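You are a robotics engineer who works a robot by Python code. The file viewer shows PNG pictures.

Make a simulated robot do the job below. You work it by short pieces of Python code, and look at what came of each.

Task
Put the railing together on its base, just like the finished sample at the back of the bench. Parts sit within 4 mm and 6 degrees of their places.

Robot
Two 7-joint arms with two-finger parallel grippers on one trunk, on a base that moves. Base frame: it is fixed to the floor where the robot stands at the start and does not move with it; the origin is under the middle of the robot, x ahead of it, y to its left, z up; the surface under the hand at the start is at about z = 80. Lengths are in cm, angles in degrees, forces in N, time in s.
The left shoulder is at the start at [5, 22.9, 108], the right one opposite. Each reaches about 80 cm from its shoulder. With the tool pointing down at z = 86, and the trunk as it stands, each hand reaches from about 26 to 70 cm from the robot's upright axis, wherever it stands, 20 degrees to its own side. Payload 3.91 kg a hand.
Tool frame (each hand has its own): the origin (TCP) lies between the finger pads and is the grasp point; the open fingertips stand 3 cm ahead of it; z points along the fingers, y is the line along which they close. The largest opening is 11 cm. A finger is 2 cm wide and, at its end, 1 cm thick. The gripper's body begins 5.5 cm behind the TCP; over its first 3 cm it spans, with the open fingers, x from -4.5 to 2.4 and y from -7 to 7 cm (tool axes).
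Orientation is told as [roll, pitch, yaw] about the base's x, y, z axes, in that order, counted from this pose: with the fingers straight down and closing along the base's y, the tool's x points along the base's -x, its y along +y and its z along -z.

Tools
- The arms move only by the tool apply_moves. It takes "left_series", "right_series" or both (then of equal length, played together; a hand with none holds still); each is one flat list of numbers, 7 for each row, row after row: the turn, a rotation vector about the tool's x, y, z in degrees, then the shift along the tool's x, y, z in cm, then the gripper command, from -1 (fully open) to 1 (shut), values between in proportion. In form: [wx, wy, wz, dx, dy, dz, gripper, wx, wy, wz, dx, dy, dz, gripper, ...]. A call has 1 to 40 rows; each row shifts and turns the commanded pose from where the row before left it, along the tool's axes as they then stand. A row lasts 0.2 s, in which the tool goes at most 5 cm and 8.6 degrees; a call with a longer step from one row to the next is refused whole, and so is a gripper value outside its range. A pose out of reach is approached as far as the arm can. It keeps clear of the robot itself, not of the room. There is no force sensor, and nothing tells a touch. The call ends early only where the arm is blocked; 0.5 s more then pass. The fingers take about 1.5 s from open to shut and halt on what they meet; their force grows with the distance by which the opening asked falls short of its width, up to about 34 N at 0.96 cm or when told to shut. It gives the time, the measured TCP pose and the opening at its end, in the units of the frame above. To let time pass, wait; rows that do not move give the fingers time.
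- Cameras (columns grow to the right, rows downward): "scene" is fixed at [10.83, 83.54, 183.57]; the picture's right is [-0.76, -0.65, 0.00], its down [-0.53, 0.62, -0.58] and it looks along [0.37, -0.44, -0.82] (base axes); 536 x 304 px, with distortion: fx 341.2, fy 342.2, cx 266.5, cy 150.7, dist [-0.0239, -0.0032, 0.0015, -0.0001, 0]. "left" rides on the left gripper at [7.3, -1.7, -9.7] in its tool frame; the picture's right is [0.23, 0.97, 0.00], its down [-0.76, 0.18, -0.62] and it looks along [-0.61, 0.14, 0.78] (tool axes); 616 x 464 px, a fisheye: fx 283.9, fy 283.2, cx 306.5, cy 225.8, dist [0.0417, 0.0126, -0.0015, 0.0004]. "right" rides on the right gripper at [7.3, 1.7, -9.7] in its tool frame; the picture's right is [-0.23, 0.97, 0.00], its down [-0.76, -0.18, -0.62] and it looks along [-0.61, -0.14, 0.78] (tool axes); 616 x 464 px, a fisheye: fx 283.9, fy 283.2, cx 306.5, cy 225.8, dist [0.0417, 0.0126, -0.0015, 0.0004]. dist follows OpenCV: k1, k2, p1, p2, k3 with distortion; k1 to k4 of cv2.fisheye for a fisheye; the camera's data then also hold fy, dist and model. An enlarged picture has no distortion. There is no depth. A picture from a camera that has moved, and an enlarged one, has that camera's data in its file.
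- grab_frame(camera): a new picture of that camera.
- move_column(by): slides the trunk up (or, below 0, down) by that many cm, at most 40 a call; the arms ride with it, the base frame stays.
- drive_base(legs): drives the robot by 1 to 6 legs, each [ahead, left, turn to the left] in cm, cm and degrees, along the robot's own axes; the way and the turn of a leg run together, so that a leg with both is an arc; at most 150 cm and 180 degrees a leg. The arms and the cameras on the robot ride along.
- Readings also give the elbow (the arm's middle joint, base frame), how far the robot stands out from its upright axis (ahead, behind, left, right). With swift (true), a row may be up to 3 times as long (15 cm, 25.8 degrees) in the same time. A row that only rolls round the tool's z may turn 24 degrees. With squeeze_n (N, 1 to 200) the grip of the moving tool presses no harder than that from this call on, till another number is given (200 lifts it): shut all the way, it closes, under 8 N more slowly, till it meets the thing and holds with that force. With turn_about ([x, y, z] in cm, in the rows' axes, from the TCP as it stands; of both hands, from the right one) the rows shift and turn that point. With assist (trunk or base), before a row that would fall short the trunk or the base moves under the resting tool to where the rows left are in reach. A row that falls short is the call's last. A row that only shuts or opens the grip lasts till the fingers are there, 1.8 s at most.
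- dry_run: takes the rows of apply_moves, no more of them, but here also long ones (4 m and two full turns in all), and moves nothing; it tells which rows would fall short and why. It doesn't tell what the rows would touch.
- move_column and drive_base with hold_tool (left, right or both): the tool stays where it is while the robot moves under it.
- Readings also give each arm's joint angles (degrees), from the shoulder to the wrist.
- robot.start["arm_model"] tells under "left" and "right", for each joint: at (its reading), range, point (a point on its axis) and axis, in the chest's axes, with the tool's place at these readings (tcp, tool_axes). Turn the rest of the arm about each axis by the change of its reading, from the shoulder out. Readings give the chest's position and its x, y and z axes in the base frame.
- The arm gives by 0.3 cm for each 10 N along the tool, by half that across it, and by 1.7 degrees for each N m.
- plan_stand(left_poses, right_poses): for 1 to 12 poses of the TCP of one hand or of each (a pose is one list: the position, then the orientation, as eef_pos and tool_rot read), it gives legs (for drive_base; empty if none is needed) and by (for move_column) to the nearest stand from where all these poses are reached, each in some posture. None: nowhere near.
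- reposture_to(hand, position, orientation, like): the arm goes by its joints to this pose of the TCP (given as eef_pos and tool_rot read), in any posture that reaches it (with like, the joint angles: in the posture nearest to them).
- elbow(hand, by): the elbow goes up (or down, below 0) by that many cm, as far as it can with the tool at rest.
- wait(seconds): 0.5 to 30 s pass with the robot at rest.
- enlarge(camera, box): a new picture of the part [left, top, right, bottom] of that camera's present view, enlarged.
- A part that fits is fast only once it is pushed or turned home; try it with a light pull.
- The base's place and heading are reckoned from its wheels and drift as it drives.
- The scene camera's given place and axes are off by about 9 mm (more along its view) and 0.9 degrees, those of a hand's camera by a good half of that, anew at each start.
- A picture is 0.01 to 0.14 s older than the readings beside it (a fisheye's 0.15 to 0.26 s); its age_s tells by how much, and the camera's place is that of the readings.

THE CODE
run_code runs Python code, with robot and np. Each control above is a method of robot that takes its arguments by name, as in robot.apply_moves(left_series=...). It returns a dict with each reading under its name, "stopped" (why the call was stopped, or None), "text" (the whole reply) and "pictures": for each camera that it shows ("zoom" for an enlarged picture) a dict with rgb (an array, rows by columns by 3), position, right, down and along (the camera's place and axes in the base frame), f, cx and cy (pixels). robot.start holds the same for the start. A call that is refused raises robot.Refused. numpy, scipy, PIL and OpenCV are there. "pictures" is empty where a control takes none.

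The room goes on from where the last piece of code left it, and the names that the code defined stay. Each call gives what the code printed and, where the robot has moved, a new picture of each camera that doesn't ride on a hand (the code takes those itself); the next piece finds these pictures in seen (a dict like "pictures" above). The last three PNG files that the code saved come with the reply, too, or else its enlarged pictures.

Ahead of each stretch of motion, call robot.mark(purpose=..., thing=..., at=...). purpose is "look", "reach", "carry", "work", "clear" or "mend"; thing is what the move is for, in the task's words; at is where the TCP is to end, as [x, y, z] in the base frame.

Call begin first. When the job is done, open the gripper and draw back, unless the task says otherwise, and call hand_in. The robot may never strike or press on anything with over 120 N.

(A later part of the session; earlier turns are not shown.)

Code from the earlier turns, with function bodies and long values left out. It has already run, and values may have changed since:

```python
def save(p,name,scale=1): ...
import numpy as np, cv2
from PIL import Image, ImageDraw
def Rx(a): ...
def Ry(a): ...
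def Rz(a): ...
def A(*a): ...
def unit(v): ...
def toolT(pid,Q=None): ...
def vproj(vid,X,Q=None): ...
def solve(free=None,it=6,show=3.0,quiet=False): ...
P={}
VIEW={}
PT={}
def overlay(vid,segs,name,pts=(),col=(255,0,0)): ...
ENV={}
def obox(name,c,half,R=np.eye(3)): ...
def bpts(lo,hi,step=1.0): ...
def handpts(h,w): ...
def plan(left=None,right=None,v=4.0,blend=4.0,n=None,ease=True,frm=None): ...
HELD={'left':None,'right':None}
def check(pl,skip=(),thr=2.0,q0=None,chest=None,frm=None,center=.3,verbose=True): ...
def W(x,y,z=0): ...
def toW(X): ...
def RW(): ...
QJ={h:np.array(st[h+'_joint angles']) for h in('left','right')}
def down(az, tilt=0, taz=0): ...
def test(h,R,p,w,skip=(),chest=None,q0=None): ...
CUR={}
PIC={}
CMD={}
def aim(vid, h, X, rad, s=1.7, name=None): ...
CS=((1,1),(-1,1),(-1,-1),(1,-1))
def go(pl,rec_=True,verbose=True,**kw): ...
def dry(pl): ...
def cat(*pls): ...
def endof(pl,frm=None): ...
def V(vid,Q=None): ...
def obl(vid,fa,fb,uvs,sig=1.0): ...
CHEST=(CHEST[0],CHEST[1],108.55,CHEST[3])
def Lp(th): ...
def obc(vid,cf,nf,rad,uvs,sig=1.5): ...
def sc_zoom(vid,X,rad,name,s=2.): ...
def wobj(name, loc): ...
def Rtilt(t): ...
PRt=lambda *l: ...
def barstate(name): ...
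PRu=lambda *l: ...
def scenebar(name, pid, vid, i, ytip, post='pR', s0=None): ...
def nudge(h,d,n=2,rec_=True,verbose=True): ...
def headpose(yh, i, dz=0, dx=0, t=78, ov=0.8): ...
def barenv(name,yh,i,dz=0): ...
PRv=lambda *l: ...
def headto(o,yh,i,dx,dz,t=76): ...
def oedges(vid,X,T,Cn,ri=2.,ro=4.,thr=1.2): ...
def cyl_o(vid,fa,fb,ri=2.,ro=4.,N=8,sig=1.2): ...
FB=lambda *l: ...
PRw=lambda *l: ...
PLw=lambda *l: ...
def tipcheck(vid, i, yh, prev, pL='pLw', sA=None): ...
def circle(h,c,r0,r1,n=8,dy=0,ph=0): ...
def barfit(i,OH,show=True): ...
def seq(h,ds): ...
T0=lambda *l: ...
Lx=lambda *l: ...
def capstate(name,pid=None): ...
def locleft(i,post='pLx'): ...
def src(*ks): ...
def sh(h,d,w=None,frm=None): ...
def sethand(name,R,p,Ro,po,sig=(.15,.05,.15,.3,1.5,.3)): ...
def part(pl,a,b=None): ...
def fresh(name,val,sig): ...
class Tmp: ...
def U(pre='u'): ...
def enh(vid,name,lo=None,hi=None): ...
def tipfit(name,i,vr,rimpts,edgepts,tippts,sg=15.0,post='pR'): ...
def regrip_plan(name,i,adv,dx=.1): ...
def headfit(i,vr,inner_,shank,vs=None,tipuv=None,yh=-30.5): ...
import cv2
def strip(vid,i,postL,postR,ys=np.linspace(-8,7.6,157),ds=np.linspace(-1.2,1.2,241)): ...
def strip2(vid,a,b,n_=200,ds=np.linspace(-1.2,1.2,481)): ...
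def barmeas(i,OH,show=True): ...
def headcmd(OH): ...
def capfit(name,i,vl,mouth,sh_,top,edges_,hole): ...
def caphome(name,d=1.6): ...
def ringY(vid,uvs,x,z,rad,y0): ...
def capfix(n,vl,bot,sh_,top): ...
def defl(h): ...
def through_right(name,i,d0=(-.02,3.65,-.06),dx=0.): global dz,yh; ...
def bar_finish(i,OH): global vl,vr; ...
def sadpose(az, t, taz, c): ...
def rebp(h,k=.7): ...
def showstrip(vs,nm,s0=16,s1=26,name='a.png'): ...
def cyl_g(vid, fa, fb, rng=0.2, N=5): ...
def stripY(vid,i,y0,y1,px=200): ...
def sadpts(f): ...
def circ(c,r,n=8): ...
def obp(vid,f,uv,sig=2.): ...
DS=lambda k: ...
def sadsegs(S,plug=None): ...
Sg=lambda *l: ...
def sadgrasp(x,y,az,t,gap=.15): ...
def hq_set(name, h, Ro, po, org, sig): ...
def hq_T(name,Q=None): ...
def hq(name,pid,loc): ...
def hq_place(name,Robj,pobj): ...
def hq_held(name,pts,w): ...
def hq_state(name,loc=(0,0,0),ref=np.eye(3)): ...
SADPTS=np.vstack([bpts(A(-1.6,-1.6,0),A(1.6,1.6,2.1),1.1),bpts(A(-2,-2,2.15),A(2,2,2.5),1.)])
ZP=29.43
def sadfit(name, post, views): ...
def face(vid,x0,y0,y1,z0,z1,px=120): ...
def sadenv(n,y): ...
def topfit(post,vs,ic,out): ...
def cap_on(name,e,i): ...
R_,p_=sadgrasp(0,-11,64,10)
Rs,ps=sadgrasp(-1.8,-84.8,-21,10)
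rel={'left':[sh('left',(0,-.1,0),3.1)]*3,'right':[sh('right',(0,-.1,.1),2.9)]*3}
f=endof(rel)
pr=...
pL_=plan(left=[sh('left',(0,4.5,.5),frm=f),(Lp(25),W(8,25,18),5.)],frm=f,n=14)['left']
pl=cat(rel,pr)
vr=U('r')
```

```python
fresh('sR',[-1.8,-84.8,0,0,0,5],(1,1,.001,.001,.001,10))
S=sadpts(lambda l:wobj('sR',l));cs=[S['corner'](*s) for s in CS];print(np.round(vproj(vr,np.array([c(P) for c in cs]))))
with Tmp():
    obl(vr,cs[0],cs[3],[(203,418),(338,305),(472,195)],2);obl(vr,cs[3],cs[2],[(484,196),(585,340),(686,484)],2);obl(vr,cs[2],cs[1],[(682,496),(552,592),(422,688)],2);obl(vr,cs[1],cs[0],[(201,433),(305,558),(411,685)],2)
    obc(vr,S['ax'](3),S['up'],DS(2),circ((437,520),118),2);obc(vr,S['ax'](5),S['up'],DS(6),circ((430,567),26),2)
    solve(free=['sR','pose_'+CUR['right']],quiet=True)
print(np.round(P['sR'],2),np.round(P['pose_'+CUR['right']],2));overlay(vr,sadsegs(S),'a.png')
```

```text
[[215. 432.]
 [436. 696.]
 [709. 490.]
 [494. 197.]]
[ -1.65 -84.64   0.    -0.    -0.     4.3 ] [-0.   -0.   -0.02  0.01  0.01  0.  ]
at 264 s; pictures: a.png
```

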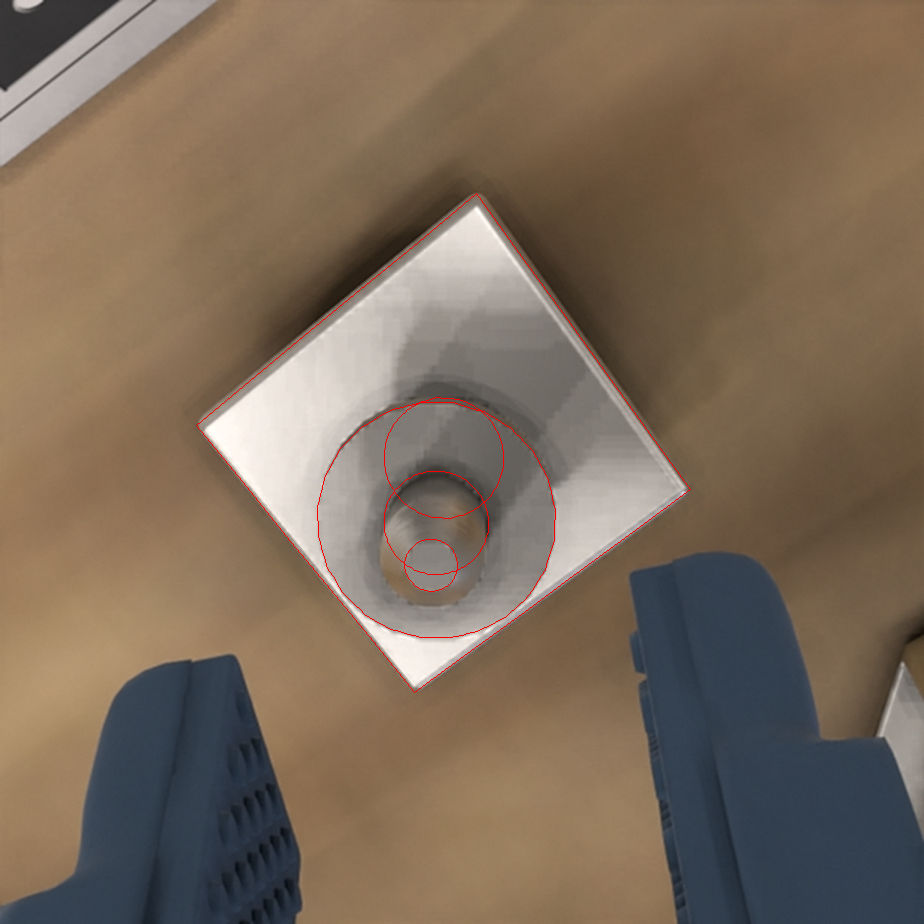

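```python
Rs,ps=sadgrasp(*P['sR'][:2],-21,10)
r=go(plan(right=[(Rs,ps+RW()@A(.08,0,-.1),2.9)],n=4))
d=(ps-toolT(CUR['right'])[1])@RW();print(np.round(d,2))
x=sh('right',np.clip(d,-.3,.3)*(np.abs(d)>.06),2.6);r=go({'right':[x,(x[0],x[1],0.)]})
hq_set('qR','right',RW()@Rz(P['sR'][5]+0),W(*P['sR'][:2],0),(0,0,5.7),(.15,.1,.12,.5,.5,2));print(np.round(P['qR'],2))
vr=U('r');aim(vr,'right',[W(-1.7,-84.7,0),W(-1.7,-84.7,6.5)],55,1.5)
S=sadpts(lambda l:hq('qR',CUR['right'],l));overlay(vr,sadsegs(S),'a.png')
hq_held('qR',SADPTS,.95)
for k in('sadR','sadRp'): ENV.pop(k,None)
Rr,pr_=hq_place('qR',RW()@Rz(90),W(-.05,-10.95,ZP+.7))
pl=plan(right=[sh('right',(0,0,8)),(RW()@down(25,10,25),W(-3,-60,27),0),(Rr,pr_+RW()@A(-1,-12,2),0),(Rr,pr_+A(0,0,1.8),0),(Rr,pr_,0)])
print(len(pl['right']));check(pl,thr=4);dry(pl)
```

```text
L148 W [ 8.04 25.   18.02] w 5.0 -cmd [ 0.04 -0.01  0.02] [-0.13 -0.07 -0.2 ] fk- [ 0.01 -0.05  0.03] q [95, 56, -104, 56, -57, 86, -98] el [46, 77, 119]
R148 W [ -2.17 -84.3    8.36] w 2.91 -cmd [-0.11  0.16 -0.01] [-0.1   0.05 -0.06] fk- [ 0.03 -0.05 -0.06] q [85, 93, -106, 75, -86, 60, 8] el [28, -25, 117]
t 265.4 trunk 117.83 stopped None
[ 0.04 -0.15  0.11]
L149 W [ 8.04 24.99 18.03] w 5.0 -cmd [ 0.04 -0.01  0.03] [-0.13 -0.07 -0.2 ] fk- [ 0.01 -0.05  0.04] q [95, 56, -104, 56, -57, 86, -98] el [46, 77, 119]
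R149 W [ -2.11 -84.48   8.51] w 0.88 -cmd [-0.04  0.13  0.04] [-0.07 -0.   -0.04] fk- [ 0.01 -0.01 -0.07] q [85, 93, -106, 75, -86, 60, 7] el [28, -25, 117]
t 266.3 trunk 117.85 stopped None
[-0.01 -0.02  2.85  0.    0.    0.  ]
24
rows 24 ikerr {'right': 0.0} self 27.4 ('upper', 'body', 23)
  near: ['r postR-held 0.8@23', 'r table-held 1.3@0', 'r sign-held 3.5@0']
  right q end [117.0, 8.0, -87.0, 84.0, -67.0, 89.0, 18.0] margin [53.0, 31.0, 45.0, 22.0, 73.0, 14.0, 150.0] elbow [55.0, 4.0, 132.0]
dry: every row is in reach
at 266 s; pictures: scene, a.png
```

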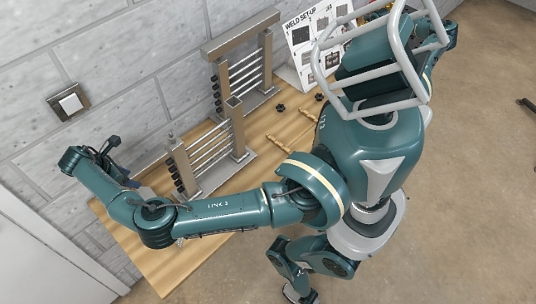

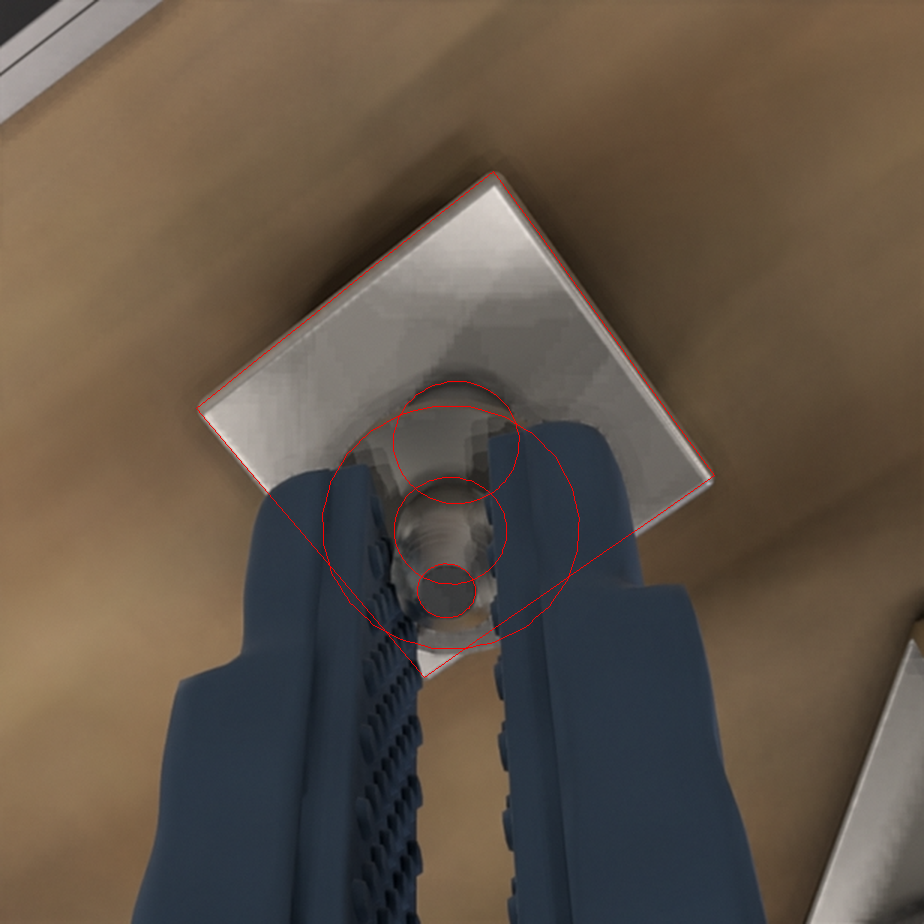

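```python
robot.mark(purpose='carry',thing='right saddle to its post',at=list(pr_))
r=go(pl)
hq_state('qR',ref=Rz(90))
vr=U('r');aim(vr,'right',[W(0,-11,ZP),W(0,-11,ZP+6)],60,1.5,'a.png')
vs=U('s');sc_zoom(vs,[W(0,-11,ZP),W(0,-11,ZP+5)],14,'b.png')
```

```text
L150 W [ 8.03 25.   18.03] w 5.0 -cmd [ 0.03 -0.01  0.03] [-0.14 -0.06 -0.21] fk- [-0.01 -0.05  0.03] q [95, 56, -106, 56, -56, 85, -98] el [45, 77, 119]
R150 W [ -0.2  -11.49  38.65] w 0.88 -cmd [ 0.03 -0.09  0.  ] [-0.04 -0.49 -0.47] fk- [ 0.01  0.   -0.07] q [113, 8, -82, 84, -72, 93, 20] el [55, 5, 130]
t 271.6 trunk 117.82 stopped None
qR at [  0.07 -11.04  30.14] rot [-0.01 -0.49 -0.47]
at 272 s; pictures: scene, a.png, b.png
```

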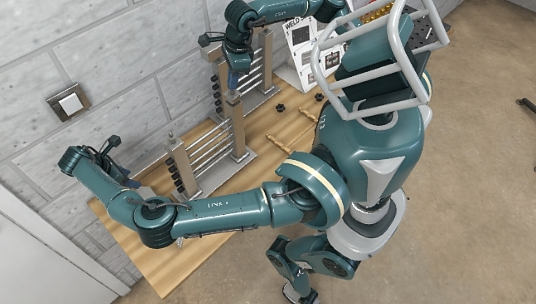

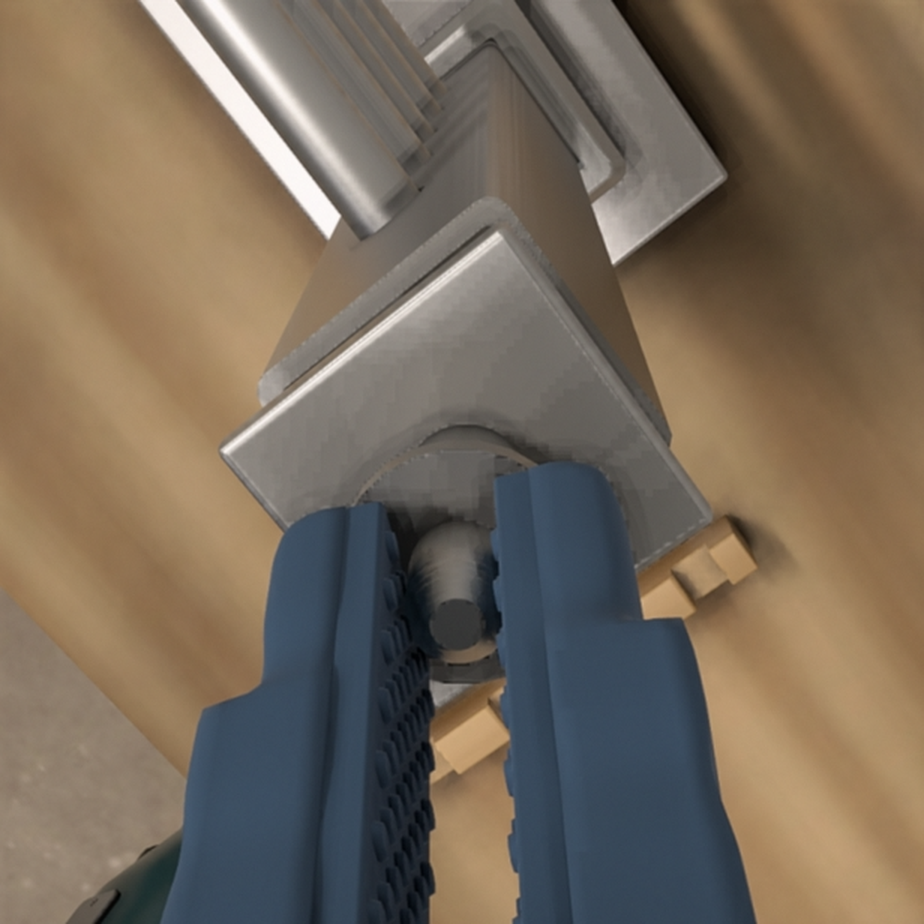

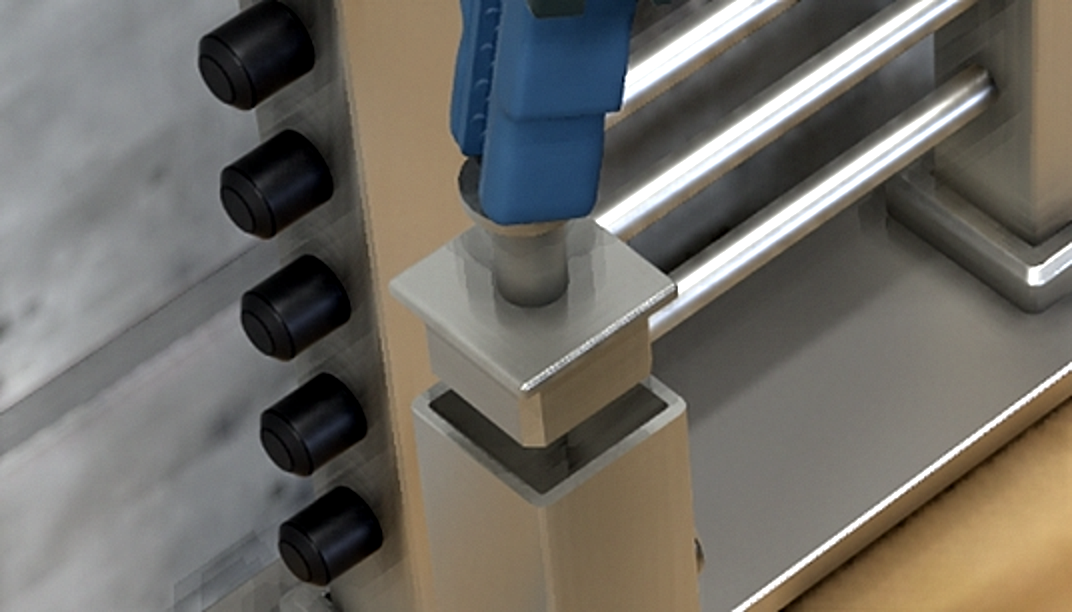

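```python
e,dy,pnR=sadfit('qR','pR',{vr:dict(out={(0,1):[(262,377),(370,287),(478,201)],(0,3):[(505,205),(590,323),(669,432)]},inn={(0,1):[(283,389),(388,306),(490,224)]},
   plate={(3,0):[(223,444),(358,335),(494,227)],(3,2):[(505,230),(610,373),(712,512)],(2,1):[(709,523),(640,569)],(0,1):[(222,458),(283,530)]}),
   vs:dict(out={(0,1):[(414,413),(473,460),(534,504)],(1,2):[(548,504),(617,458),(684,412)]},ic={0:(427,404),1:(541,494),2:(668,405)},pc={3:(389,286),0:(524,392),1:(677,288)})})
```

```text
qR at [  0.08 -11.    30.18] rot [-0.51 -0.25 89.52]
post top [ -0.07 -11.01  29.44] [ 0.16 -0.06 -0.28] plug-post [0.14 0.01 0.74] yaw diff 89.8 inhand [-0.   -0.02  2.79  0.01  0.17 -0.01] pose [ 0.02  0.05 -0.02]
at 272 s; pictures: a.png, b.png
```

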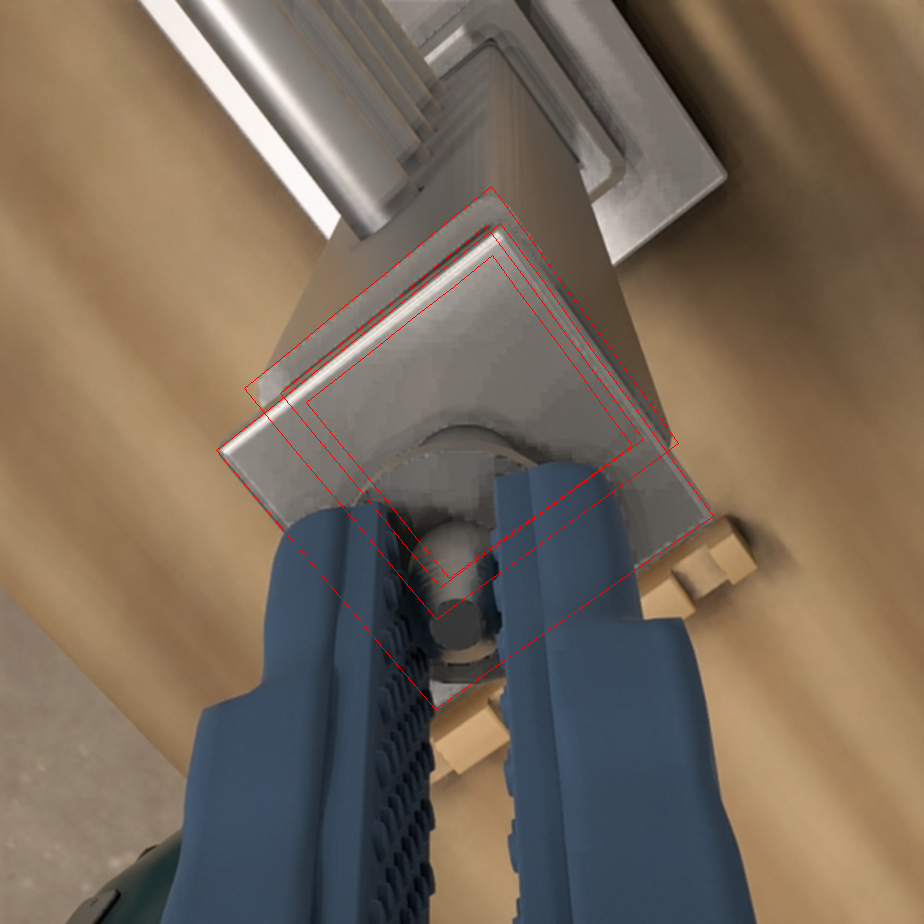

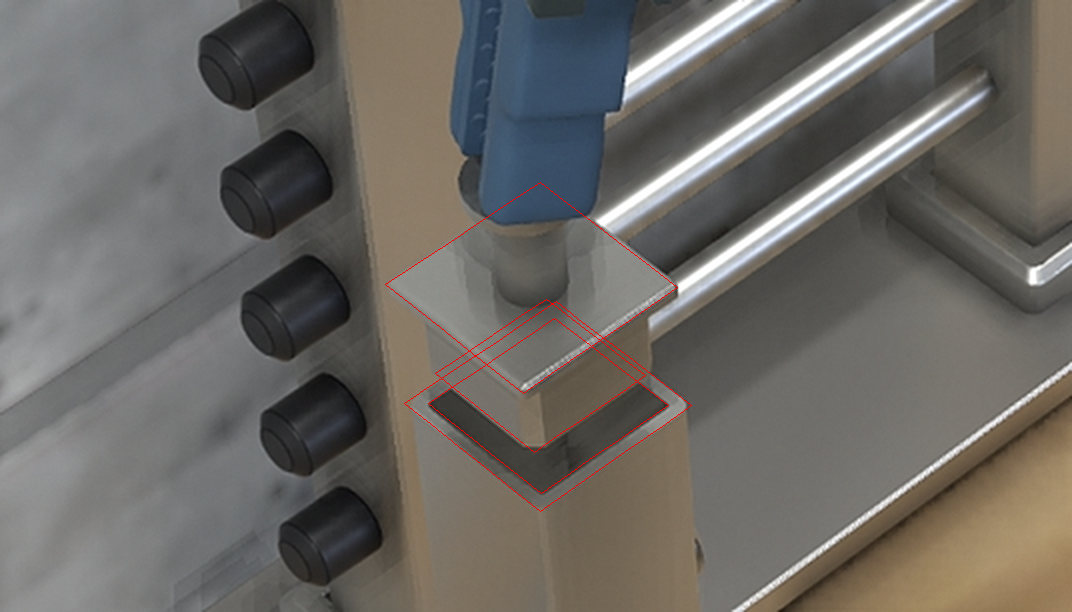

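```python
robot.mark(purpose='work',thing='right saddle into its post',at=list(CMD['right'][1]+RW()@A(-.15,0,-2.95)))
d0=defl('right')[2]
r=go(seq('right',[(-.16,0,-.2),(-.16,0,-.75),(-.16,0,-1.35)]));x,a=hq_state('qR',ref=Rz(90))
if defl('right')[2]-d0<.2:
    d=x[2]-27.25+.65
    r=go(seq('right',[(0,0,-.8),(0,0,-d+.7),(0,0,-d+.3),(0,0,-d)]));hq_state('qR',ref=Rz(90))
vs=U('s');sc_zoom(vs,[W(0,-11,ZP),W(0,-11,ZP+3)],14,'b.png')
```

```text
L151 W [ 8.08 24.97 17.99] w 5.0 -cmd [ 0.07 -0.04 -0.01] [-0.14 -0.08 -0.24] fk- [ 0.01 -0.1   0.03] q [95, 56, -106, 56, -56, 85, -98] el [45, 77, 119]
R151 W [ -0.42 -11.47  37.27] w 0.88 -cmd [-0.02 -0.07 -0.02] [-0.06 -0.65 -0.36] fk- [ 0.02 -0.02 -0.05] q [112, 8, -83, 86, -73, 92, 21] el [56, 4, 130]
t 272.6 trunk 117.77 stopped None
qR at [ -0.13 -11.05  28.82] rot [-0.18 -0.64 -0.37]
L152 W [ 8.04 24.95 18.04] w 5.0 -cmd [ 0.04 -0.05  0.04] [-0.13 -0.1  -0.23] fk- [ 0.05 -0.08  0.01] q [95, 56, -106, 56, -56, 85, -98] el [45, 77, 119]
R152 W [ -0.26 -11.49  35.62] w 0.88 -cmd [ 0.14 -0.1   0.55] [ 0.14 -0.53 -0.26] fk- [-0.    0.04 -0.04] q [110, 9, -84, 88, -74, 90, 22] el [56, 4, 129]
t 273.8 trunk 117.8 stopped None
qR at [  0.01 -11.03  27.18] rot [ 0.01 -0.51 -0.28]
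at 274 s; pictures: scene, b.png
```

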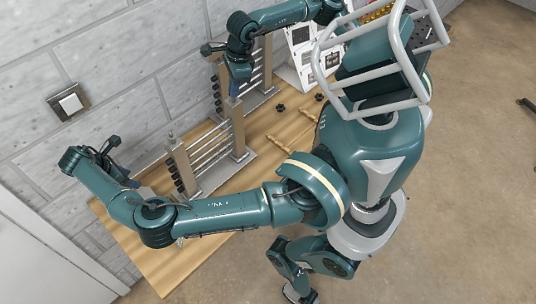

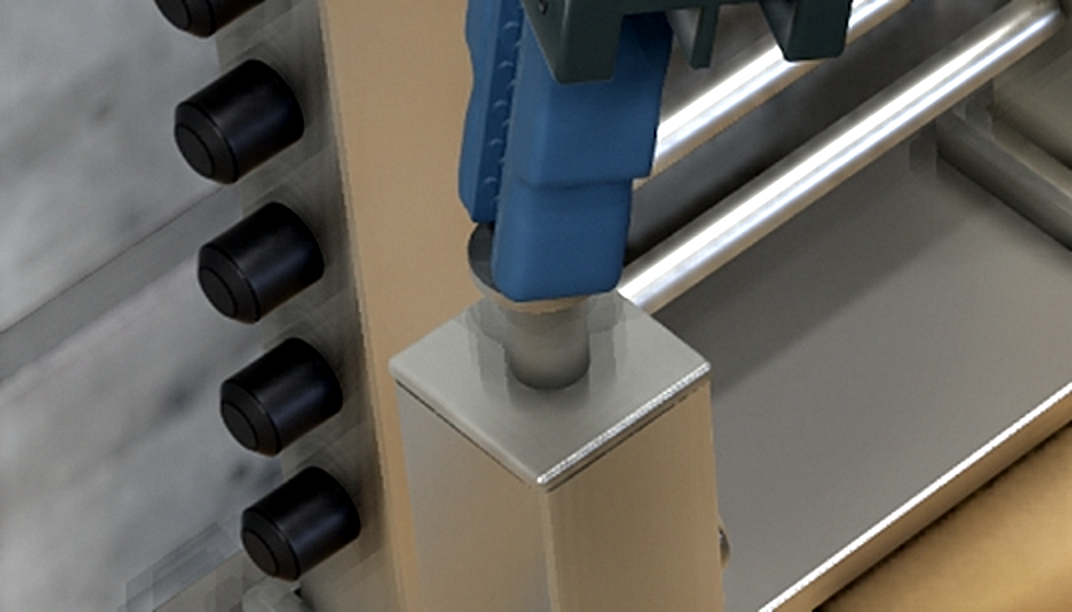

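```python
def planeimg(vid,o,u,v,nu,nv):
    X=o+np.arange(nu)[None,:,None]*u+np.arange(nv)[:,None,None]*v;uv=vproj(vid,X.reshape(-1,3)).reshape(nv,nu,2);s=VIEW[vid]['s'];uv=(uv+.5)/s-.5
    return cv2.remap(VIEW[vid]['pic']['rgb'],uv[...,0].astype(np.float32),uv[...,1].astype(np.float32),cv2.INTER_CUBIC)
vw=U('s');aim(vw,'scene',[W(25.5,0,0),W(25.5,30,0),W(25.5,0,25),W(25.5,30,25)],5,1.)
ims=[]
for xw in(25.5,):
    for v_ in(CUR['left'],vw): ims.append(planeimg(v_,W(xw,35,22),RW()@A(0,-.04,0),A(0,0,-.04),875,600))
Image.fromarray(np.vstack(ims)).save('a.png')
Image.fromarray(np.hstack([planeimg(CUR['left'],W(27,38,z),RW()@A(0,-.04,0),RW()@A(-.04,0,0),900,450) for z in(4,)]+[])).save('b.png')
Image.fromarray(planeimg(CUR['left'],W(27,38,0),RW()@A(0,-.04,0),RW()@A(-.04,0,0),900,450)).save('c.png')
```

```text
at 274 s; pictures: a.png, b.png, c.png
```

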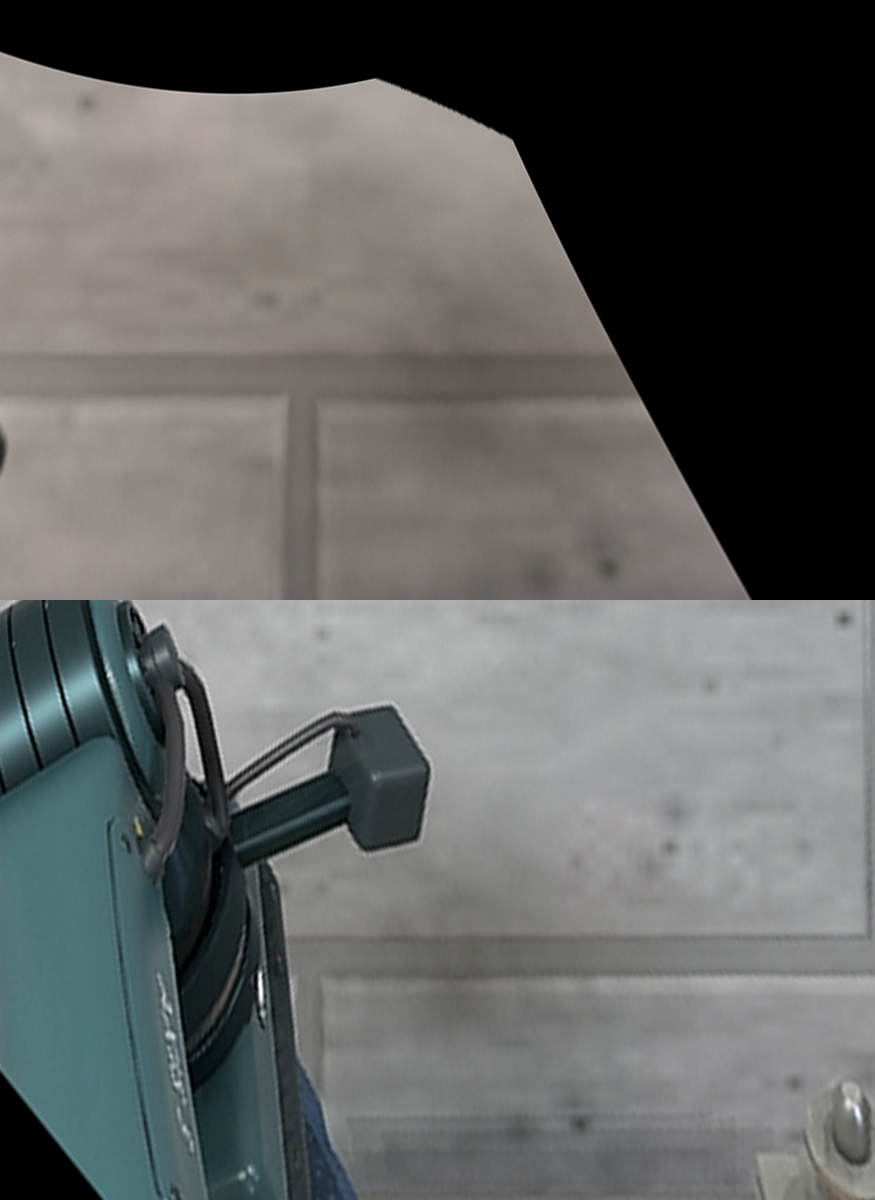

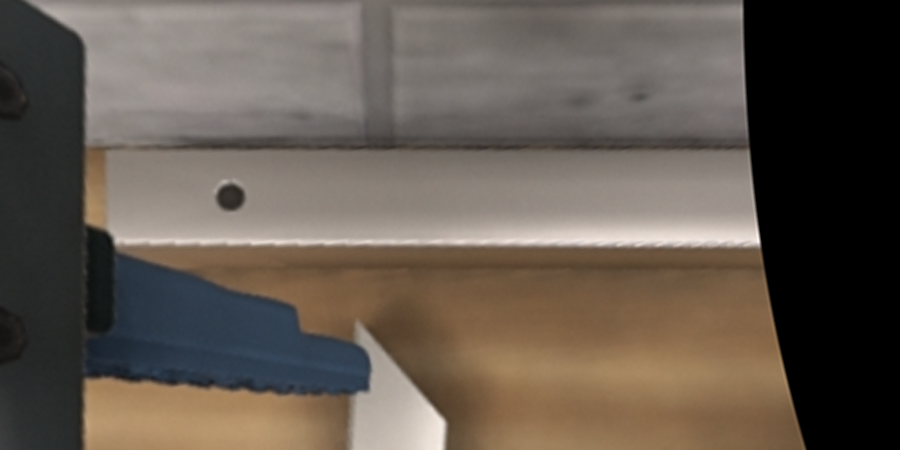

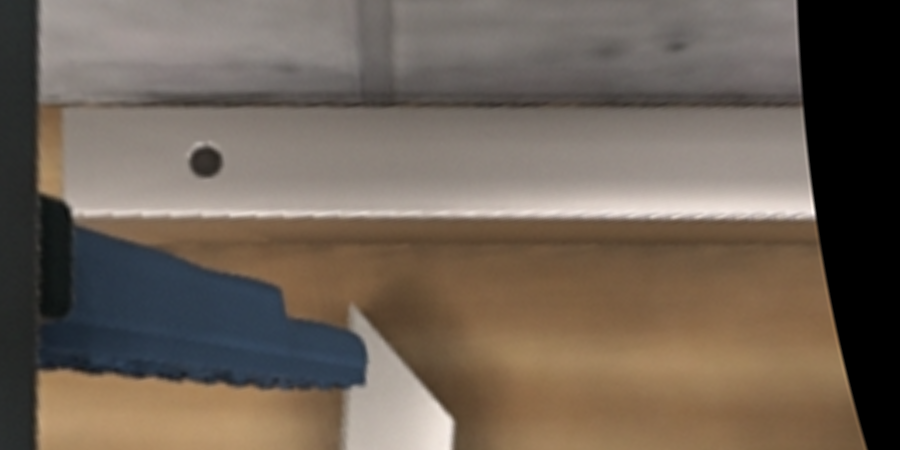

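```python
def tri2(pairs):
    M=np.zeros((3,3));b=np.zeros(3);L=[]
    for vid,X in pairs:
        o=V(vid)['position'];d=unit(X-o);N=np.eye(3)-np.outer(d,d);M+=N;b+=N@o;L.append((N,o))
    x=np.linalg.solve(M,b);return toW(x),[round(float(np.linalg.norm(N@(x-o))),2) for N,o in L]
wp=lambda u,v:W(25.5,35-.04*u,22-.04*v)
for a,b in(((318,400),(323,377)),((608,567),(580,524)),((540,575),(520,533)),((265,299),None)):
    if b: print(tri2([(CUR['left'],wp(*a)),(vw,wp(*b))]))
ims=[planeimg(v_,W(23.2,35,24),RW()@A(0,-.04,0),A(0,0,-.04),875,560) for v_ in(CUR['left'],vw)]
Image.fromarray(np.vstack(ims)).save('a.png')
print(toW(V(CUR['left'])['position']),toW(V('S')['position']))
```

```text
(array([23.369, 22.324,  9.389]), [0.06, 0.06])
(array([23.128, 12.423,  4.021]), [0.0, 0.0])
(array([23.183, 14.721,  3.618]), [0.03, 0.03])
[ 9.753 22.24  30.569] [-57.067  33.605 104.636]
at 274 s; pictures: a.png
```

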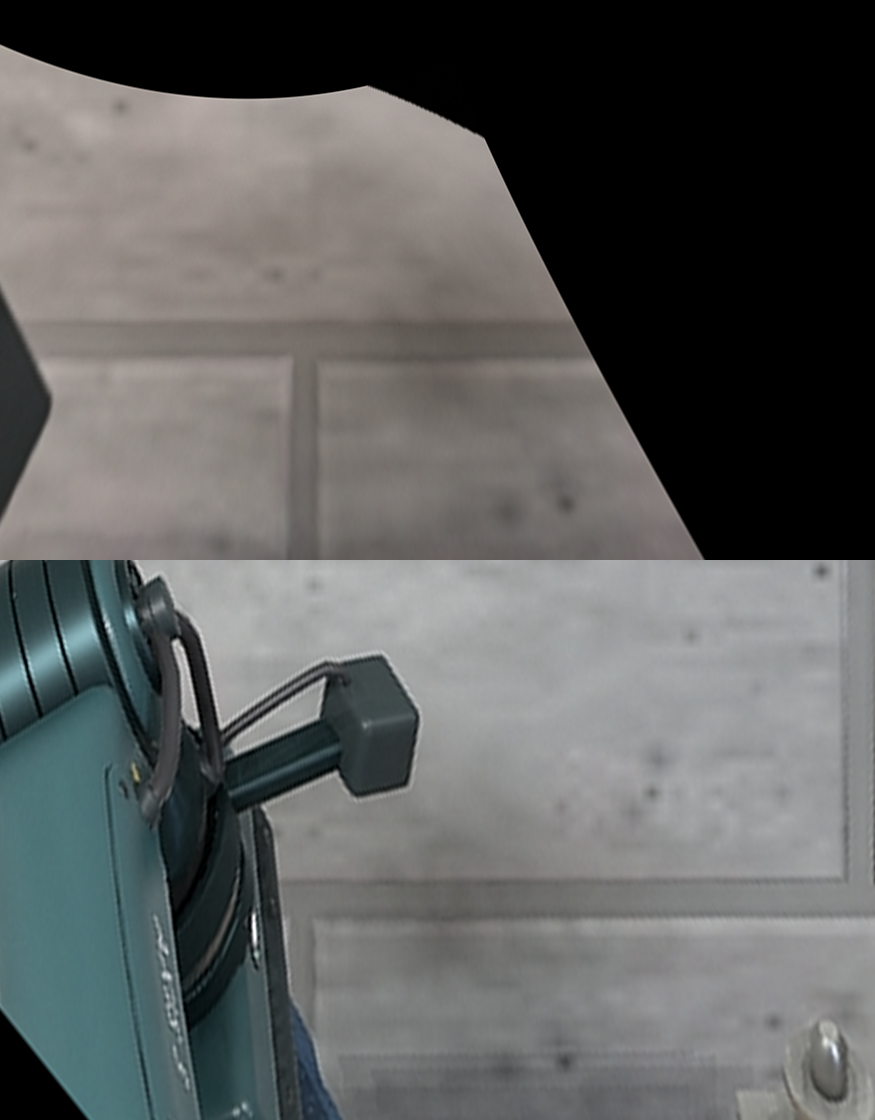

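```python
obox('wall',W(28.15,-45,40),(5,150,80),RW());obox('table',W(1.1,-45,-2),(21.8,85,2),RW())
ENV.pop('mitreL');obox('mitreL',W(.4,22.7,2),(9.8,2,2),RW()@Rz(-4));obox('mitreLt',W(11.2,23.6,2),(1.6,1.6,2),RW()@Rz(41))
obox('rail',W(19.12,17.72,2),(2,16,2),RW());sadenv('sadB',-11.03);HELD['right']=None
def railgrasp(c,yL,dep,gam,al,off=0):
    # fingertips dep beyond the rail's centre along the tool; gam leans away from the wall, al toward -Y
    R=RW()@Ry(-gam)@Rx(-al)@down(270);a=RW()@Ry(-gam)@A(0,0,-1);n=RW()@Ry(-gam)@A(1,0,0)
    return R,W(c,17.72+yL,2)+a*dep+n*off-R[:,2]*3
q0={'left':QJ['left']}
for al in (0,10,20):
  for c,gam,dep in ((19.12,22,.2),(16.7,4,.5)):
    R_,p_=railgrasp(c,1.9,dep,gam,al);print(al,gam,end=' ');test('left',R_,p_,5.4,skip=('rail','table','wall','mitreLt'),q0=q0)
def handover(c,th,al,be,yL,dL,yR,dR):
    Rr=RW()@Rx(-th);Rl=Rr@Rx(-al)@down(270);pl_=c+Rr@A(0,yL,2-dL)-Rl[:,2]*3
    Rf=Rr@Rx(180);Rg=Rf@Rx(be)@down(90);pg=c+Rf@A(0,yR,2-dR)-Rg[:,2]*3
    return (Rl,pl_),(Rg,pg)
for c in (W(-8,-8,48),W(-6,-4,48),W(-10,-12,44)):
  for th in (85,100):
    (Rl,pl_),(Rg,pg)=handover(c,th,10,20,1.9,2.5,1.6,3.2);print(np.round(toW(c)),th);test('left',Rl,pl_,3.9,q0={'left':A(71,67,-90,63,-1,99,-109)});test('right',Rg,pg,6,q0={'right':A(64,46,-82,112,-28,20,-84)})
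for be in (10,20,30): print('place',be,end=' ');test('right',Rtilt(be),W(0,1.6,33.3)-Rtilt(be)[:,2]*3,3.9)
```

```text
0 22 left marg 50 [77.0, 44.0, -97.0, 61.0, -97.0, 50.0, -73.0] [50.0, 72.0, 112.0] [(1.3, ('capE', 'fore')), (1.8, ('barE', 'fore')), (2.6, ('mitreL', 'finger')), (2.9, ('capD', 'fore'))]
0 4 left marg 42 [78.0, 34.0, -97.0, 44.0, -87.0, 69.0, -85.0] [53.0, 68.0, 112.0] [(0.8, ('capE', 'fore')), (1.4, ('barE', 'fore')), (2.1, ('postL', 'fore')), (2.2, ('mitreL', 'finger'))]
10 22 left marg 52 [74.0, 44.0, -93.0, 54.0, -81.0, 50.0, -91.0] [49.0, 73.0, 111.0] [(2.6, ('mitreL', 'finger')), (2.7, ('mitreL', 'body')), (3.8, ('capE', 'fore')), (4.3, ('barE', 'fore'))]
10 4 left marg 32 [76.0, 33.0, -94.0, 34.0, -76.0, 71.0, -97.0] [53.0, 68.0, 111.0] [(2.1, ('capE', 'fore')), (2.1, ('mitreL', 'finger')), (2.7, ('barE', 'fore')), (3.3, ('postL', 'fore'))]
20 22 left marg 41 [71.0, 42.0, -87.0, 43.0, -66.0, 55.0, -109.0] [50.0, 72.0, 110.0] [(2.1, ('mitreL', 'body')), (2.5, ('mitreL', 'finger')), (5.5, ('capE', 'fore')), (6.0, ('barE', 'fore'))]
20 4 left no ik
[-8. -8. 48.] 85
left marg 22 [86.0, 74.0, -73.0, 122.0, 2.0, 46.0, -78.0] [37.0, 82.0, 118.0] [(7.5, ('sadAp', 'wrist2')), (8.0, ('sadAp', 'fore')), (8.3, ('sadAd', 'wrist2')), (8.6, ('sadAp', 'body'))]
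right marg 19 [69.0, 29.0, -63.0, 125.0, -21.0, -5.0, -78.0] [53.0, -7.0, 109.0] [(8.8, ('sadBp', 'body')), (9.5, ('sadBd', 'body')), (11.3, ('sadB', 'body')), (11.3, ('sadBp', 'wrist'))]
[-8. -8. 48.] 100
left marg 19 [75.0, 73.0, -71.0, 125.0, 21.0, 44.0, -102.0] [37.0, 81.0, 116.0] [(3.6, ('sadAp', 'wrist2')), (4.0, ('sadAd', 'wrist2')), (4.1, ('sadAp', 'fore')), (4.5, ('sadAd', 'fore'))]
right marg 19 [97.0, 36.0, -81.0, 125.0, -18.0, -5.0, -61.0] [53.0, -10.0, 121.0] [(10.9, ('sadBp', 'body')), (11.8, ('sadBd', 'body')), (13.2, ('sadBp', 'finger')), (13.9, ('sadB', 'body'))]
[-6. -4. 48.] 85
left marg 30 [86.0, 76.0, -73.0, 114.0, 2.0, 55.0, -79.0] [36.0, 82.0, 118.0] [(6.7, ('sadAp', 'body')), (7.8, ('sadAp', 'wrist2')), (8.0, ('sadAd', 'body')), (8.1, ('sadAp', 'wrist'))]
right marg 27 [70.0, 21.0, -64.0, 117.0, -23.0, -4.0, -78.0] [55.0, -3.0, 108.0] [(6.5, ('sadBp', 'body')), (7.4, ('sadBd', 'body')), (8.1, ('sadBp', 'wrist')), (8.7, ('sadBd', 'wrist'))]
[-6. -4. 48.] 100
left marg 27 [76.0, 75.0, -72.0, 117.0, 20.0, 53.0, -99.0] [36.0, 82.0, 116.0] [(3.1, ('sadAp', 'wrist2')), (3.4, ('sadAd', 'wrist2')), (3.6, ('sadAp', 'fore')), (3.9, ('sadAd', 'fore'))]
right marg 27 [96.0, 28.0, -82.0, 117.0, -20.0, -5.0, -61.0] [55.0, -6.0, 121.0] [(9.4, ('sadBp', 'body')), (10.6, ('sadBd', 'body')), (11.4, ('sadBp', 'wrist')), (12.2, ('sadBd', 'wrist'))]
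[-10. -12.  44.] 85
left marg 14 [81.0, 72.0, -75.0, 130.0, 1.0, 37.0, -85.0] [38.0, 81.0, 117.0] [(6.1, ('sadAp', 'wrist2')), (6.4, ('sadAd', 'wrist2')), (6.6, ('sadAp', 'fore')), (6.9, ('sadAd', 'fore'))]
right marg 10 [56.0, 36.0, -59.0, 134.0, -21.0, -1.0, -84.0] [49.0, -10.0, 104.0] [(9.0, ('sadBp', 'body')), (9.4, ('sadBd', 'body')), (10.0, ('sadBp', 'finger')), (10.2, ('sadB', 'body'))]
[-10. -12.  44.] 100
left marg 13 [67.0, 69.0, -71.0, 131.0, 21.0, 38.0, -112.0] [39.0, 81.0, 113.0] [(4.0, ('sadAd', 'wrist2')), (4.2, ('sadA', 'wrist2')), (4.4, ('postL', 'wrist2')), (4.5, ('sadAd', 'fore'))]
right marg 10 [87.0, 45.0, -79.0, 134.0, -20.0, -4.0, -65.0] [50.0, -14.0, 117.0] [(10.7, ('sadBp', 'body')), (10.8, ('sadBp', 'finger')), (11.3, ('sadBd', 'body')), (11.8, ('sadBd', 'finger'))]
place 10 right marg 6 [114.0, -17.0, -90.0, 52.0, -64.0, 89.0, -14.0] [53.0, 17.0, 130.0] [(7.4, ('sadAd', 'finger')), (7.5, ('sadA', 'finger')), (7.7, ('postL', 'finger')), (8.1, ('sadAp', 'finger'))]
place 20 right marg 15 [111.0, -8.0, -86.0, 65.0, -68.0, 79.0, -10.0] [55.0, 13.0, 129.0] [(7.5, ('sadAd', 'finger')), (7.6, ('sadA', 'finger')), (7.8, ('postL', 'finger')), (8.1, ('sadAp', 'finger'))]
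place 30 right marg 22 [106.0, -1.0, -83.0, 75.0, -73.0, 71.0, -7.0] [57.0, 9.0, 126.0] [(6.6, ('sadBp', 'body')), (7.6, ('sadAd', 'finger')), (7.7, ('sadA', 'finger')), (7.7, ('sadBd', 'body'))]
at 274 s; pictures: none, as the robot has not moved
```

```python
for Yb in (-9,-3,3):
  c=W(-41.5,Yb);ch=(c[0],c[1],CHEST[2],CHEST[3]);print('== stand',Yb)
  for al,cc,gam,dep in ((10,19.12,22,.2),(10,16.7,4,.5)):
    R_,p_=railgrasp(cc,1.9,dep,gam,al);print('pick',gam,end=' ');test('left',R_,p_,5.4,skip=('rail','table','wall','mitreLt','mitreL'),q0=q0,chest=ch)
  (Rl,pl_),(Rg,pg)=handover(W(-4,Yb+6,52),88,10,20,1.9,2.5,1.6,3.2);print('hand',end=' ');test('left',Rl,pl_,3.9,q0={'left':A(71,67,-90,63,-1,99,-109)},chest=ch);print('hand',end=' ');test('right',Rg,pg,6,q0={'right':A(64,46,-82,112,-28,20,-84)},chest=ch)
  print('place',end=' ');test('right',Rtilt(20),W(0,1.6,33.3)-Rtilt(20)[:,2]*3,3.9,chest=ch)
  print('endR pick',end=' ');test('right',RW()@down(3),W(-15.2,-57.4,4.8),5.5,chest=ch,skip=('endR','table'),q0={'right':A(70,90,-90,100,-80,70,0)})
  print('endL pick',end=' ');test('left',RW()@down(-16),W(-1.6,30.1,4.8),5.5,chest=ch,skip=('endL','table'),q0=q0)
  print('endR ins',end=' ');test('right',Rtilt(90),W(0,-20,34.4),3.9,chest=ch,q0={'right':A(64,46,-82,112,-28,20,-84)})
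  print('endL ins',end=' ');test('left',Lp(90),W(0,20,34.4),3.9,chest=ch,q0={'left':A(71,67,-90,63,-1,99,-109)})
```

```text
== stand -9
pick 22 left marg 49 [77.0, 39.0, -98.0, 68.0, -95.0, 47.0, -66.0] [52.0, 82.0, 112.0] [(6.6, ('capE', 'fore')), (7.1, ('capD', 'fore')), (7.2, ('barE', 'fore')), (7.8, ('barD', 'fore'))]
pick 4 left marg 48 [78.0, 31.0, -97.0, 53.0, -82.0, 67.0, -75.0] [54.0, 79.0, 112.0] [(7.0, ('capE', 'fore')), (7.6, ('barE', 'fore')), (8.1, ('base', 'finger')), (8.1, ('capD', 'fore'))]
hand left marg 28 [92.0, 58.0, -74.0, 116.0, 1.0, 35.0, -75.0] [46.0, 89.0, 119.0] [(9.6, ('sadAp', 'body')), (9.9, ('sadAp', 'wrist2')), (10.4, ('sadAp', 'fore')), (10.4, ('sadAp', 'wrist'))]
hand right marg 22 [76.0, 42.0, -58.0, 122.0, -13.0, 7.0, -71.0] [52.0, -1.0, 113.0] [(10.3, ('sadBp', 'body')), (10.8, ('sadBp', 'wrist2')), (11.1, ('sadBp', 'wrist')), (11.3, ('sadBp', 'fore'))]
place right marg 35 [110.0, 14.0, -85.0, 90.0, -68.0, 80.0, -7.0] [57.0, 13.0, 128.0] [(7.5, ('sadAd', 'finger')), (7.6, ('sadA', 'finger')), (7.8, ('postL', 'finger')), (8.1, ('sadAp', 'finger'))]
endR pick right marg 27 [49.0, 108.0, -88.0, 117.0, -97.0, 51.0, 13.0] [22.0, -12.0, 123.0] [(2.3, ('mitre1', 'finger')), (6.4, ('mitre1', 'body')), (8.3, ('strip1', 'finger')), (9.2, ('mitre1', 'cam'))]
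endL pick left marg 44 [79.0, 66.0, -102.0, 100.0, -99.0, 69.0, 15.0] [41.0, 92.0, 115.0] [(0.8, ('mitreL', 'finger')), (6.3, ('mitreL', 'body')), (8.0, ('capB', 'body')), (8.0, ('capC', 'body'))]
endR ins right marg 28 [59.0, 71.0, -60.0, 116.0, -13.0, 44.0, -84.0] [38.0, -10.0, 113.0] [(4.9, ('sadBd', 'finger')), (5.4, ('sadB', 'finger')), (5.6, ('sadBp', 'finger')), (5.7, ('postR', 'finger'))]
endL ins left marg 38 [75.0, 72.0, -77.0, 91.0, -4.0, 77.0, -91.0] [39.0, 93.0, 115.0] [(4.9, ('sadAd', 'finger')), (5.4, ('sadA', 'finger')), (5.6, ('sadAp', 'finger')), (5.7, ('postL', 'finger'))]
== stand -3
pick 22 left marg 47 [78.0, 34.0, -100.0, 71.0, -100.0, 48.0, -55.0] [54.0, 86.0, 112.0] [(7.5, ('capE', 'fore')), (7.7, ('capD', 'fore')), (7.8, ('capD', 'wrist2')), (7.8, ('capE', 'wrist2'))]
pick 4 left marg 49 [78.0, 26.0, -98.0, 56.0, -84.0, 66.0, -67.0] [56.0, 82.0, 112.0] [(8.1, ('base', 'finger')), (8.4, ('capE', 'fore')), (8.9, ('barE', 'fore')), (9.3, ('capB', 'body'))]
hand left marg 28 [92.0, 58.0, -74.0, 116.0, 1.0, 35.0, -75.0] [46.0, 95.0, 119.0] [(10.3, ('sadAp', 'body')), (11.7, ('sadAd', 'body')), (11.9, ('sadAp', 'wrist')), (12.9, ('sadAd', 'wrist'))]
hand right marg 22 [76.0, 42.0, -58.0, 122.0, -13.0, 7.0, -71.0] [52.0, 5.0, 113.0] [(7.6, ('sadBp', 'wrist2')), (8.1, ('sadBp', 'fore')), (8.6, ('sadBd', 'wrist2')), (9.1, ('sadBd', 'fore'))]
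place right marg 34 [110.0, 25.0, -85.0, 98.0, -67.0, 81.0, -9.0] [56.0, 13.0, 128.0] [(7.5, ('sadAd', 'finger')), (7.6, ('sadA', 'finger')), (7.8, ('postL', 'finger')), (8.1, ('sadAp', 'finger'))]
endR pick right marg 38 [50.0, 109.0, -89.0, 106.0, -88.0, 50.0, -2.0] [22.0, -6.0, 123.0] [(2.3, ('mitre1', 'finger')), (6.4, ('mitre1', 'body')), (8.3, ('strip1', 'finger')), (9.2, ('mitre1', 'cam'))]
endL pick left marg 40 [80.0, 60.0, -103.0, 104.0, -101.0, 70.0, 26.0] [45.0, 96.0, 114.0] [(0.8, ('mitreL', 'finger')), (6.3, ('mitreL', 'body')), (8.0, ('capB', 'body')), (8.0, ('capC', 'body'))]
endR ins right marg 32 [55.0, 79.0, -58.0, 112.0, -7.0, 54.0, -89.0] [35.0, -6.0, 114.0] [(4.9, ('sadBd', 'finger')), (5.4, ('sadB', 'finger')), (5.6, ('sadBp', 'finger')), (5.7, ('postR', 'finger'))]
endL ins left marg 45 [75.0, 69.0, -77.0, 99.0, -5.0, 66.0, -91.0] [40.0, 98.0, 115.0] [(4.9, ('sadAd', 'finger')), (5.4, ('sadA', 'finger')), (5.6, ('sadAp', 'finger')), (5.7, ('postL', 'finger'))]
== stand 3
pick 22 left marg 46 [79.0, 27.0, -101.0, 71.0, -103.0, 48.0, -46.0] [56.0, 88.0, 112.0] [(7.8, ('capD', 'wrist2')), (7.8, ('capE', 'wrist2')), (7.9, ('capE', 'fore')), (8.1, ('capB', 'body'))]
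pick 4 left marg 43 [79.0, 20.0, -99.0, 57.0, -85.0, 65.0, -60.0] [58.0, 85.0, 112.0] [(8.1, ('base', 'finger')), (9.3, ('capB', 'body')), (9.4, ('capA', 'body')), (9.4, ('capC', 'body'))]
hand left marg 28 [92.0, 58.0, -74.0, 116.0, 1.0, 35.0, -75.0] [47.0, 101.0, 119.0] [(12.1, ('sadAp', 'body')), (13.1, ('sadAd', 'body')), (14.3, ('sadAp', 'finger')), (15.3, ('sadA', 'body'))]
hand right marg 22 [76.0, 42.0, -58.0, 122.0, -13.0, 7.0, -71.0] [52.0, 11.0, 113.0] [(6.2, ('sadBp', 'fore')), (6.7, ('sadBp', 'wrist2')), (6.9, ('sadBd', 'fore')), (8.0, ('sadBd', 'wrist2'))]
place right marg 32 [110.0, 36.0, -84.0, 104.0, -65.0, 83.0, -13.0] [54.0, 14.0, 127.0] [(7.5, ('sadAd', 'finger')), (7.6, ('sadA', 'finger')), (7.8, ('postL', 'finger')), (8.1, ('sadAp', 'finger'))]
endR pick right marg 40 [51.0, 107.0, -91.0, 93.0, -79.0, 51.0, -16.0] [23.0, 0.0, 122.0] [(2.3, ('mitre1', 'finger')), (6.4, ('mitre1', 'body')), (8.3, ('strip1', 'finger')), (9.2, ('mitre1', 'cam'))]
endL pick left marg 37 [81.0, 53.0, -105.0, 107.0, -102.0, 71.0, 36.0] [48.0, 100.0, 114.0] [(0.8, ('mitreL', 'finger')), (6.3, ('mitreL', 'body')), (8.0, ('capB', 'body')), (8.0, ('capC', 'body'))]
endR ins right marg 38 [53.0, 85.0, -57.0, 106.0, -3.0, 65.0, -93.0] [33.0, -0.0, 116.0] [(4.9, ('sadBd', 'finger')), (5.4, ('sadB', 'finger')), (5.6, ('sadBp', 'finger')), (5.7, ('postR', 'finger'))]
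endL ins left marg 40 [76.0, 64.0, -78.0, 104.0, -7.0, 55.0, -89.0] [43.0, 103.0, 114.0] [(4.9, ('sadAd', 'finger')), (5.4, ('sadA', 'finger')), (5.6, ('sadAp', 'finger')), (5.7, ('postL', 'finger'))]
at 274 s; pictures: none, as the robot has not moved
```

```python
def fingergap(Rl,pl_,Rg,pg):
    f=bpts(A(-1,1.95,-3),A(1,2.9,3),.15);a=f@Rl.T+pl_;g=np.vstack([f,f*A(1,-1,1)]);b=g@Rg.T+pg
    from scipy.spatial import cKDTree
    return cKDTree(b).query(a)[0].min()
for yL,yR,dL,dR in ((1.9,1.6,2.5,3.2),(1.5,1.2,2.3,2.8),(2.3,2.0,2.5,3.2),(0,0,1.7,1.7)):
    (Rl,pl_),(Rg,pg)=handover(W(-4,-15,52),88,10,20,yL,dL,yR,dR)
    pl={'left':[(Lp(25),W(8,25,45),5.),(Rl,pl_+RW()@A(0,12,0),3.9),(Rl,pl_,3.9),(Rl,pl_,3.9),(Rl,pl_,3.9)],'right':[sh('right',(0,0,6),3.),(Rg,pg+RW()@A(0,-12,0),6.),(Rg,pg+RW()@A(0,-12,0),6.),(Rg,pg,6.),(Rg,pg,3.9)]}
    print(yL,yR,dL,dR,'gap %.2f'%fingergap(Rl,pl_,Rg,pg));dry(pl)
```

```text
1.9 1.6 2.5 3.2 gap 0.84
dry: every row is in reach
1.5 1.2 2.3 2.8 gap 0.30
dry: every row is in reach
2.3 2.0 2.5 3.2 gap 1.59
dry: every row is in reach
0 0 1.7 1.7 gap 0.10
dry: every row is in reach
at 274 s; pictures: scene
```

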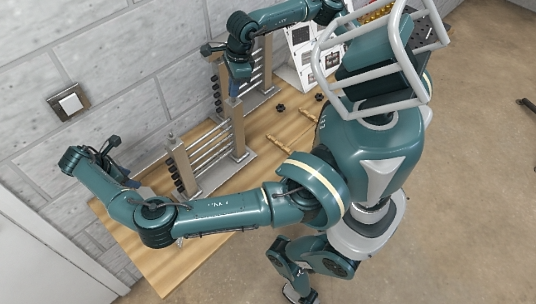

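```python
import inspect
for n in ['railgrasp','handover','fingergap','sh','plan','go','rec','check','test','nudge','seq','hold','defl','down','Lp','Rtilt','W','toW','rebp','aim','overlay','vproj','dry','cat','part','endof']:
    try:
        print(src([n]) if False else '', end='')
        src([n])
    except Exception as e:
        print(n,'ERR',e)
print(CHEST, CMD, HELD)
```

```text
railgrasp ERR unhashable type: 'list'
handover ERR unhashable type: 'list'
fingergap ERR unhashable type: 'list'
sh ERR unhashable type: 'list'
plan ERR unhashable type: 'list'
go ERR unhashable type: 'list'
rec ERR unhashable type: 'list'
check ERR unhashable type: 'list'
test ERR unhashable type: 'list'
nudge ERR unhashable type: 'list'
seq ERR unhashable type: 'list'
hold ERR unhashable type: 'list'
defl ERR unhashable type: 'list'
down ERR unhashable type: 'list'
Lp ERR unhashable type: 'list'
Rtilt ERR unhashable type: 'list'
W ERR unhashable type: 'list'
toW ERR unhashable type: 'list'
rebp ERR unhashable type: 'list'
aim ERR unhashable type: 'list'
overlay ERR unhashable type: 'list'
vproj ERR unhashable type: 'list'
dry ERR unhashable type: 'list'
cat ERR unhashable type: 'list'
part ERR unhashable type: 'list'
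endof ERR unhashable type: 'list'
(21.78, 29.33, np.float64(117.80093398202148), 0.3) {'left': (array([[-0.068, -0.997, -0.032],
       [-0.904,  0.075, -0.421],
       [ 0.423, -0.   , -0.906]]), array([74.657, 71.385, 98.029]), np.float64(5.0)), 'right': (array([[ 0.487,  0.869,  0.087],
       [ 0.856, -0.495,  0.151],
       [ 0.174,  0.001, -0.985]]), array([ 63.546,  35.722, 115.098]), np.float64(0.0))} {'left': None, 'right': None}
at 274 s; pictures: none, as the robot has not moved
```

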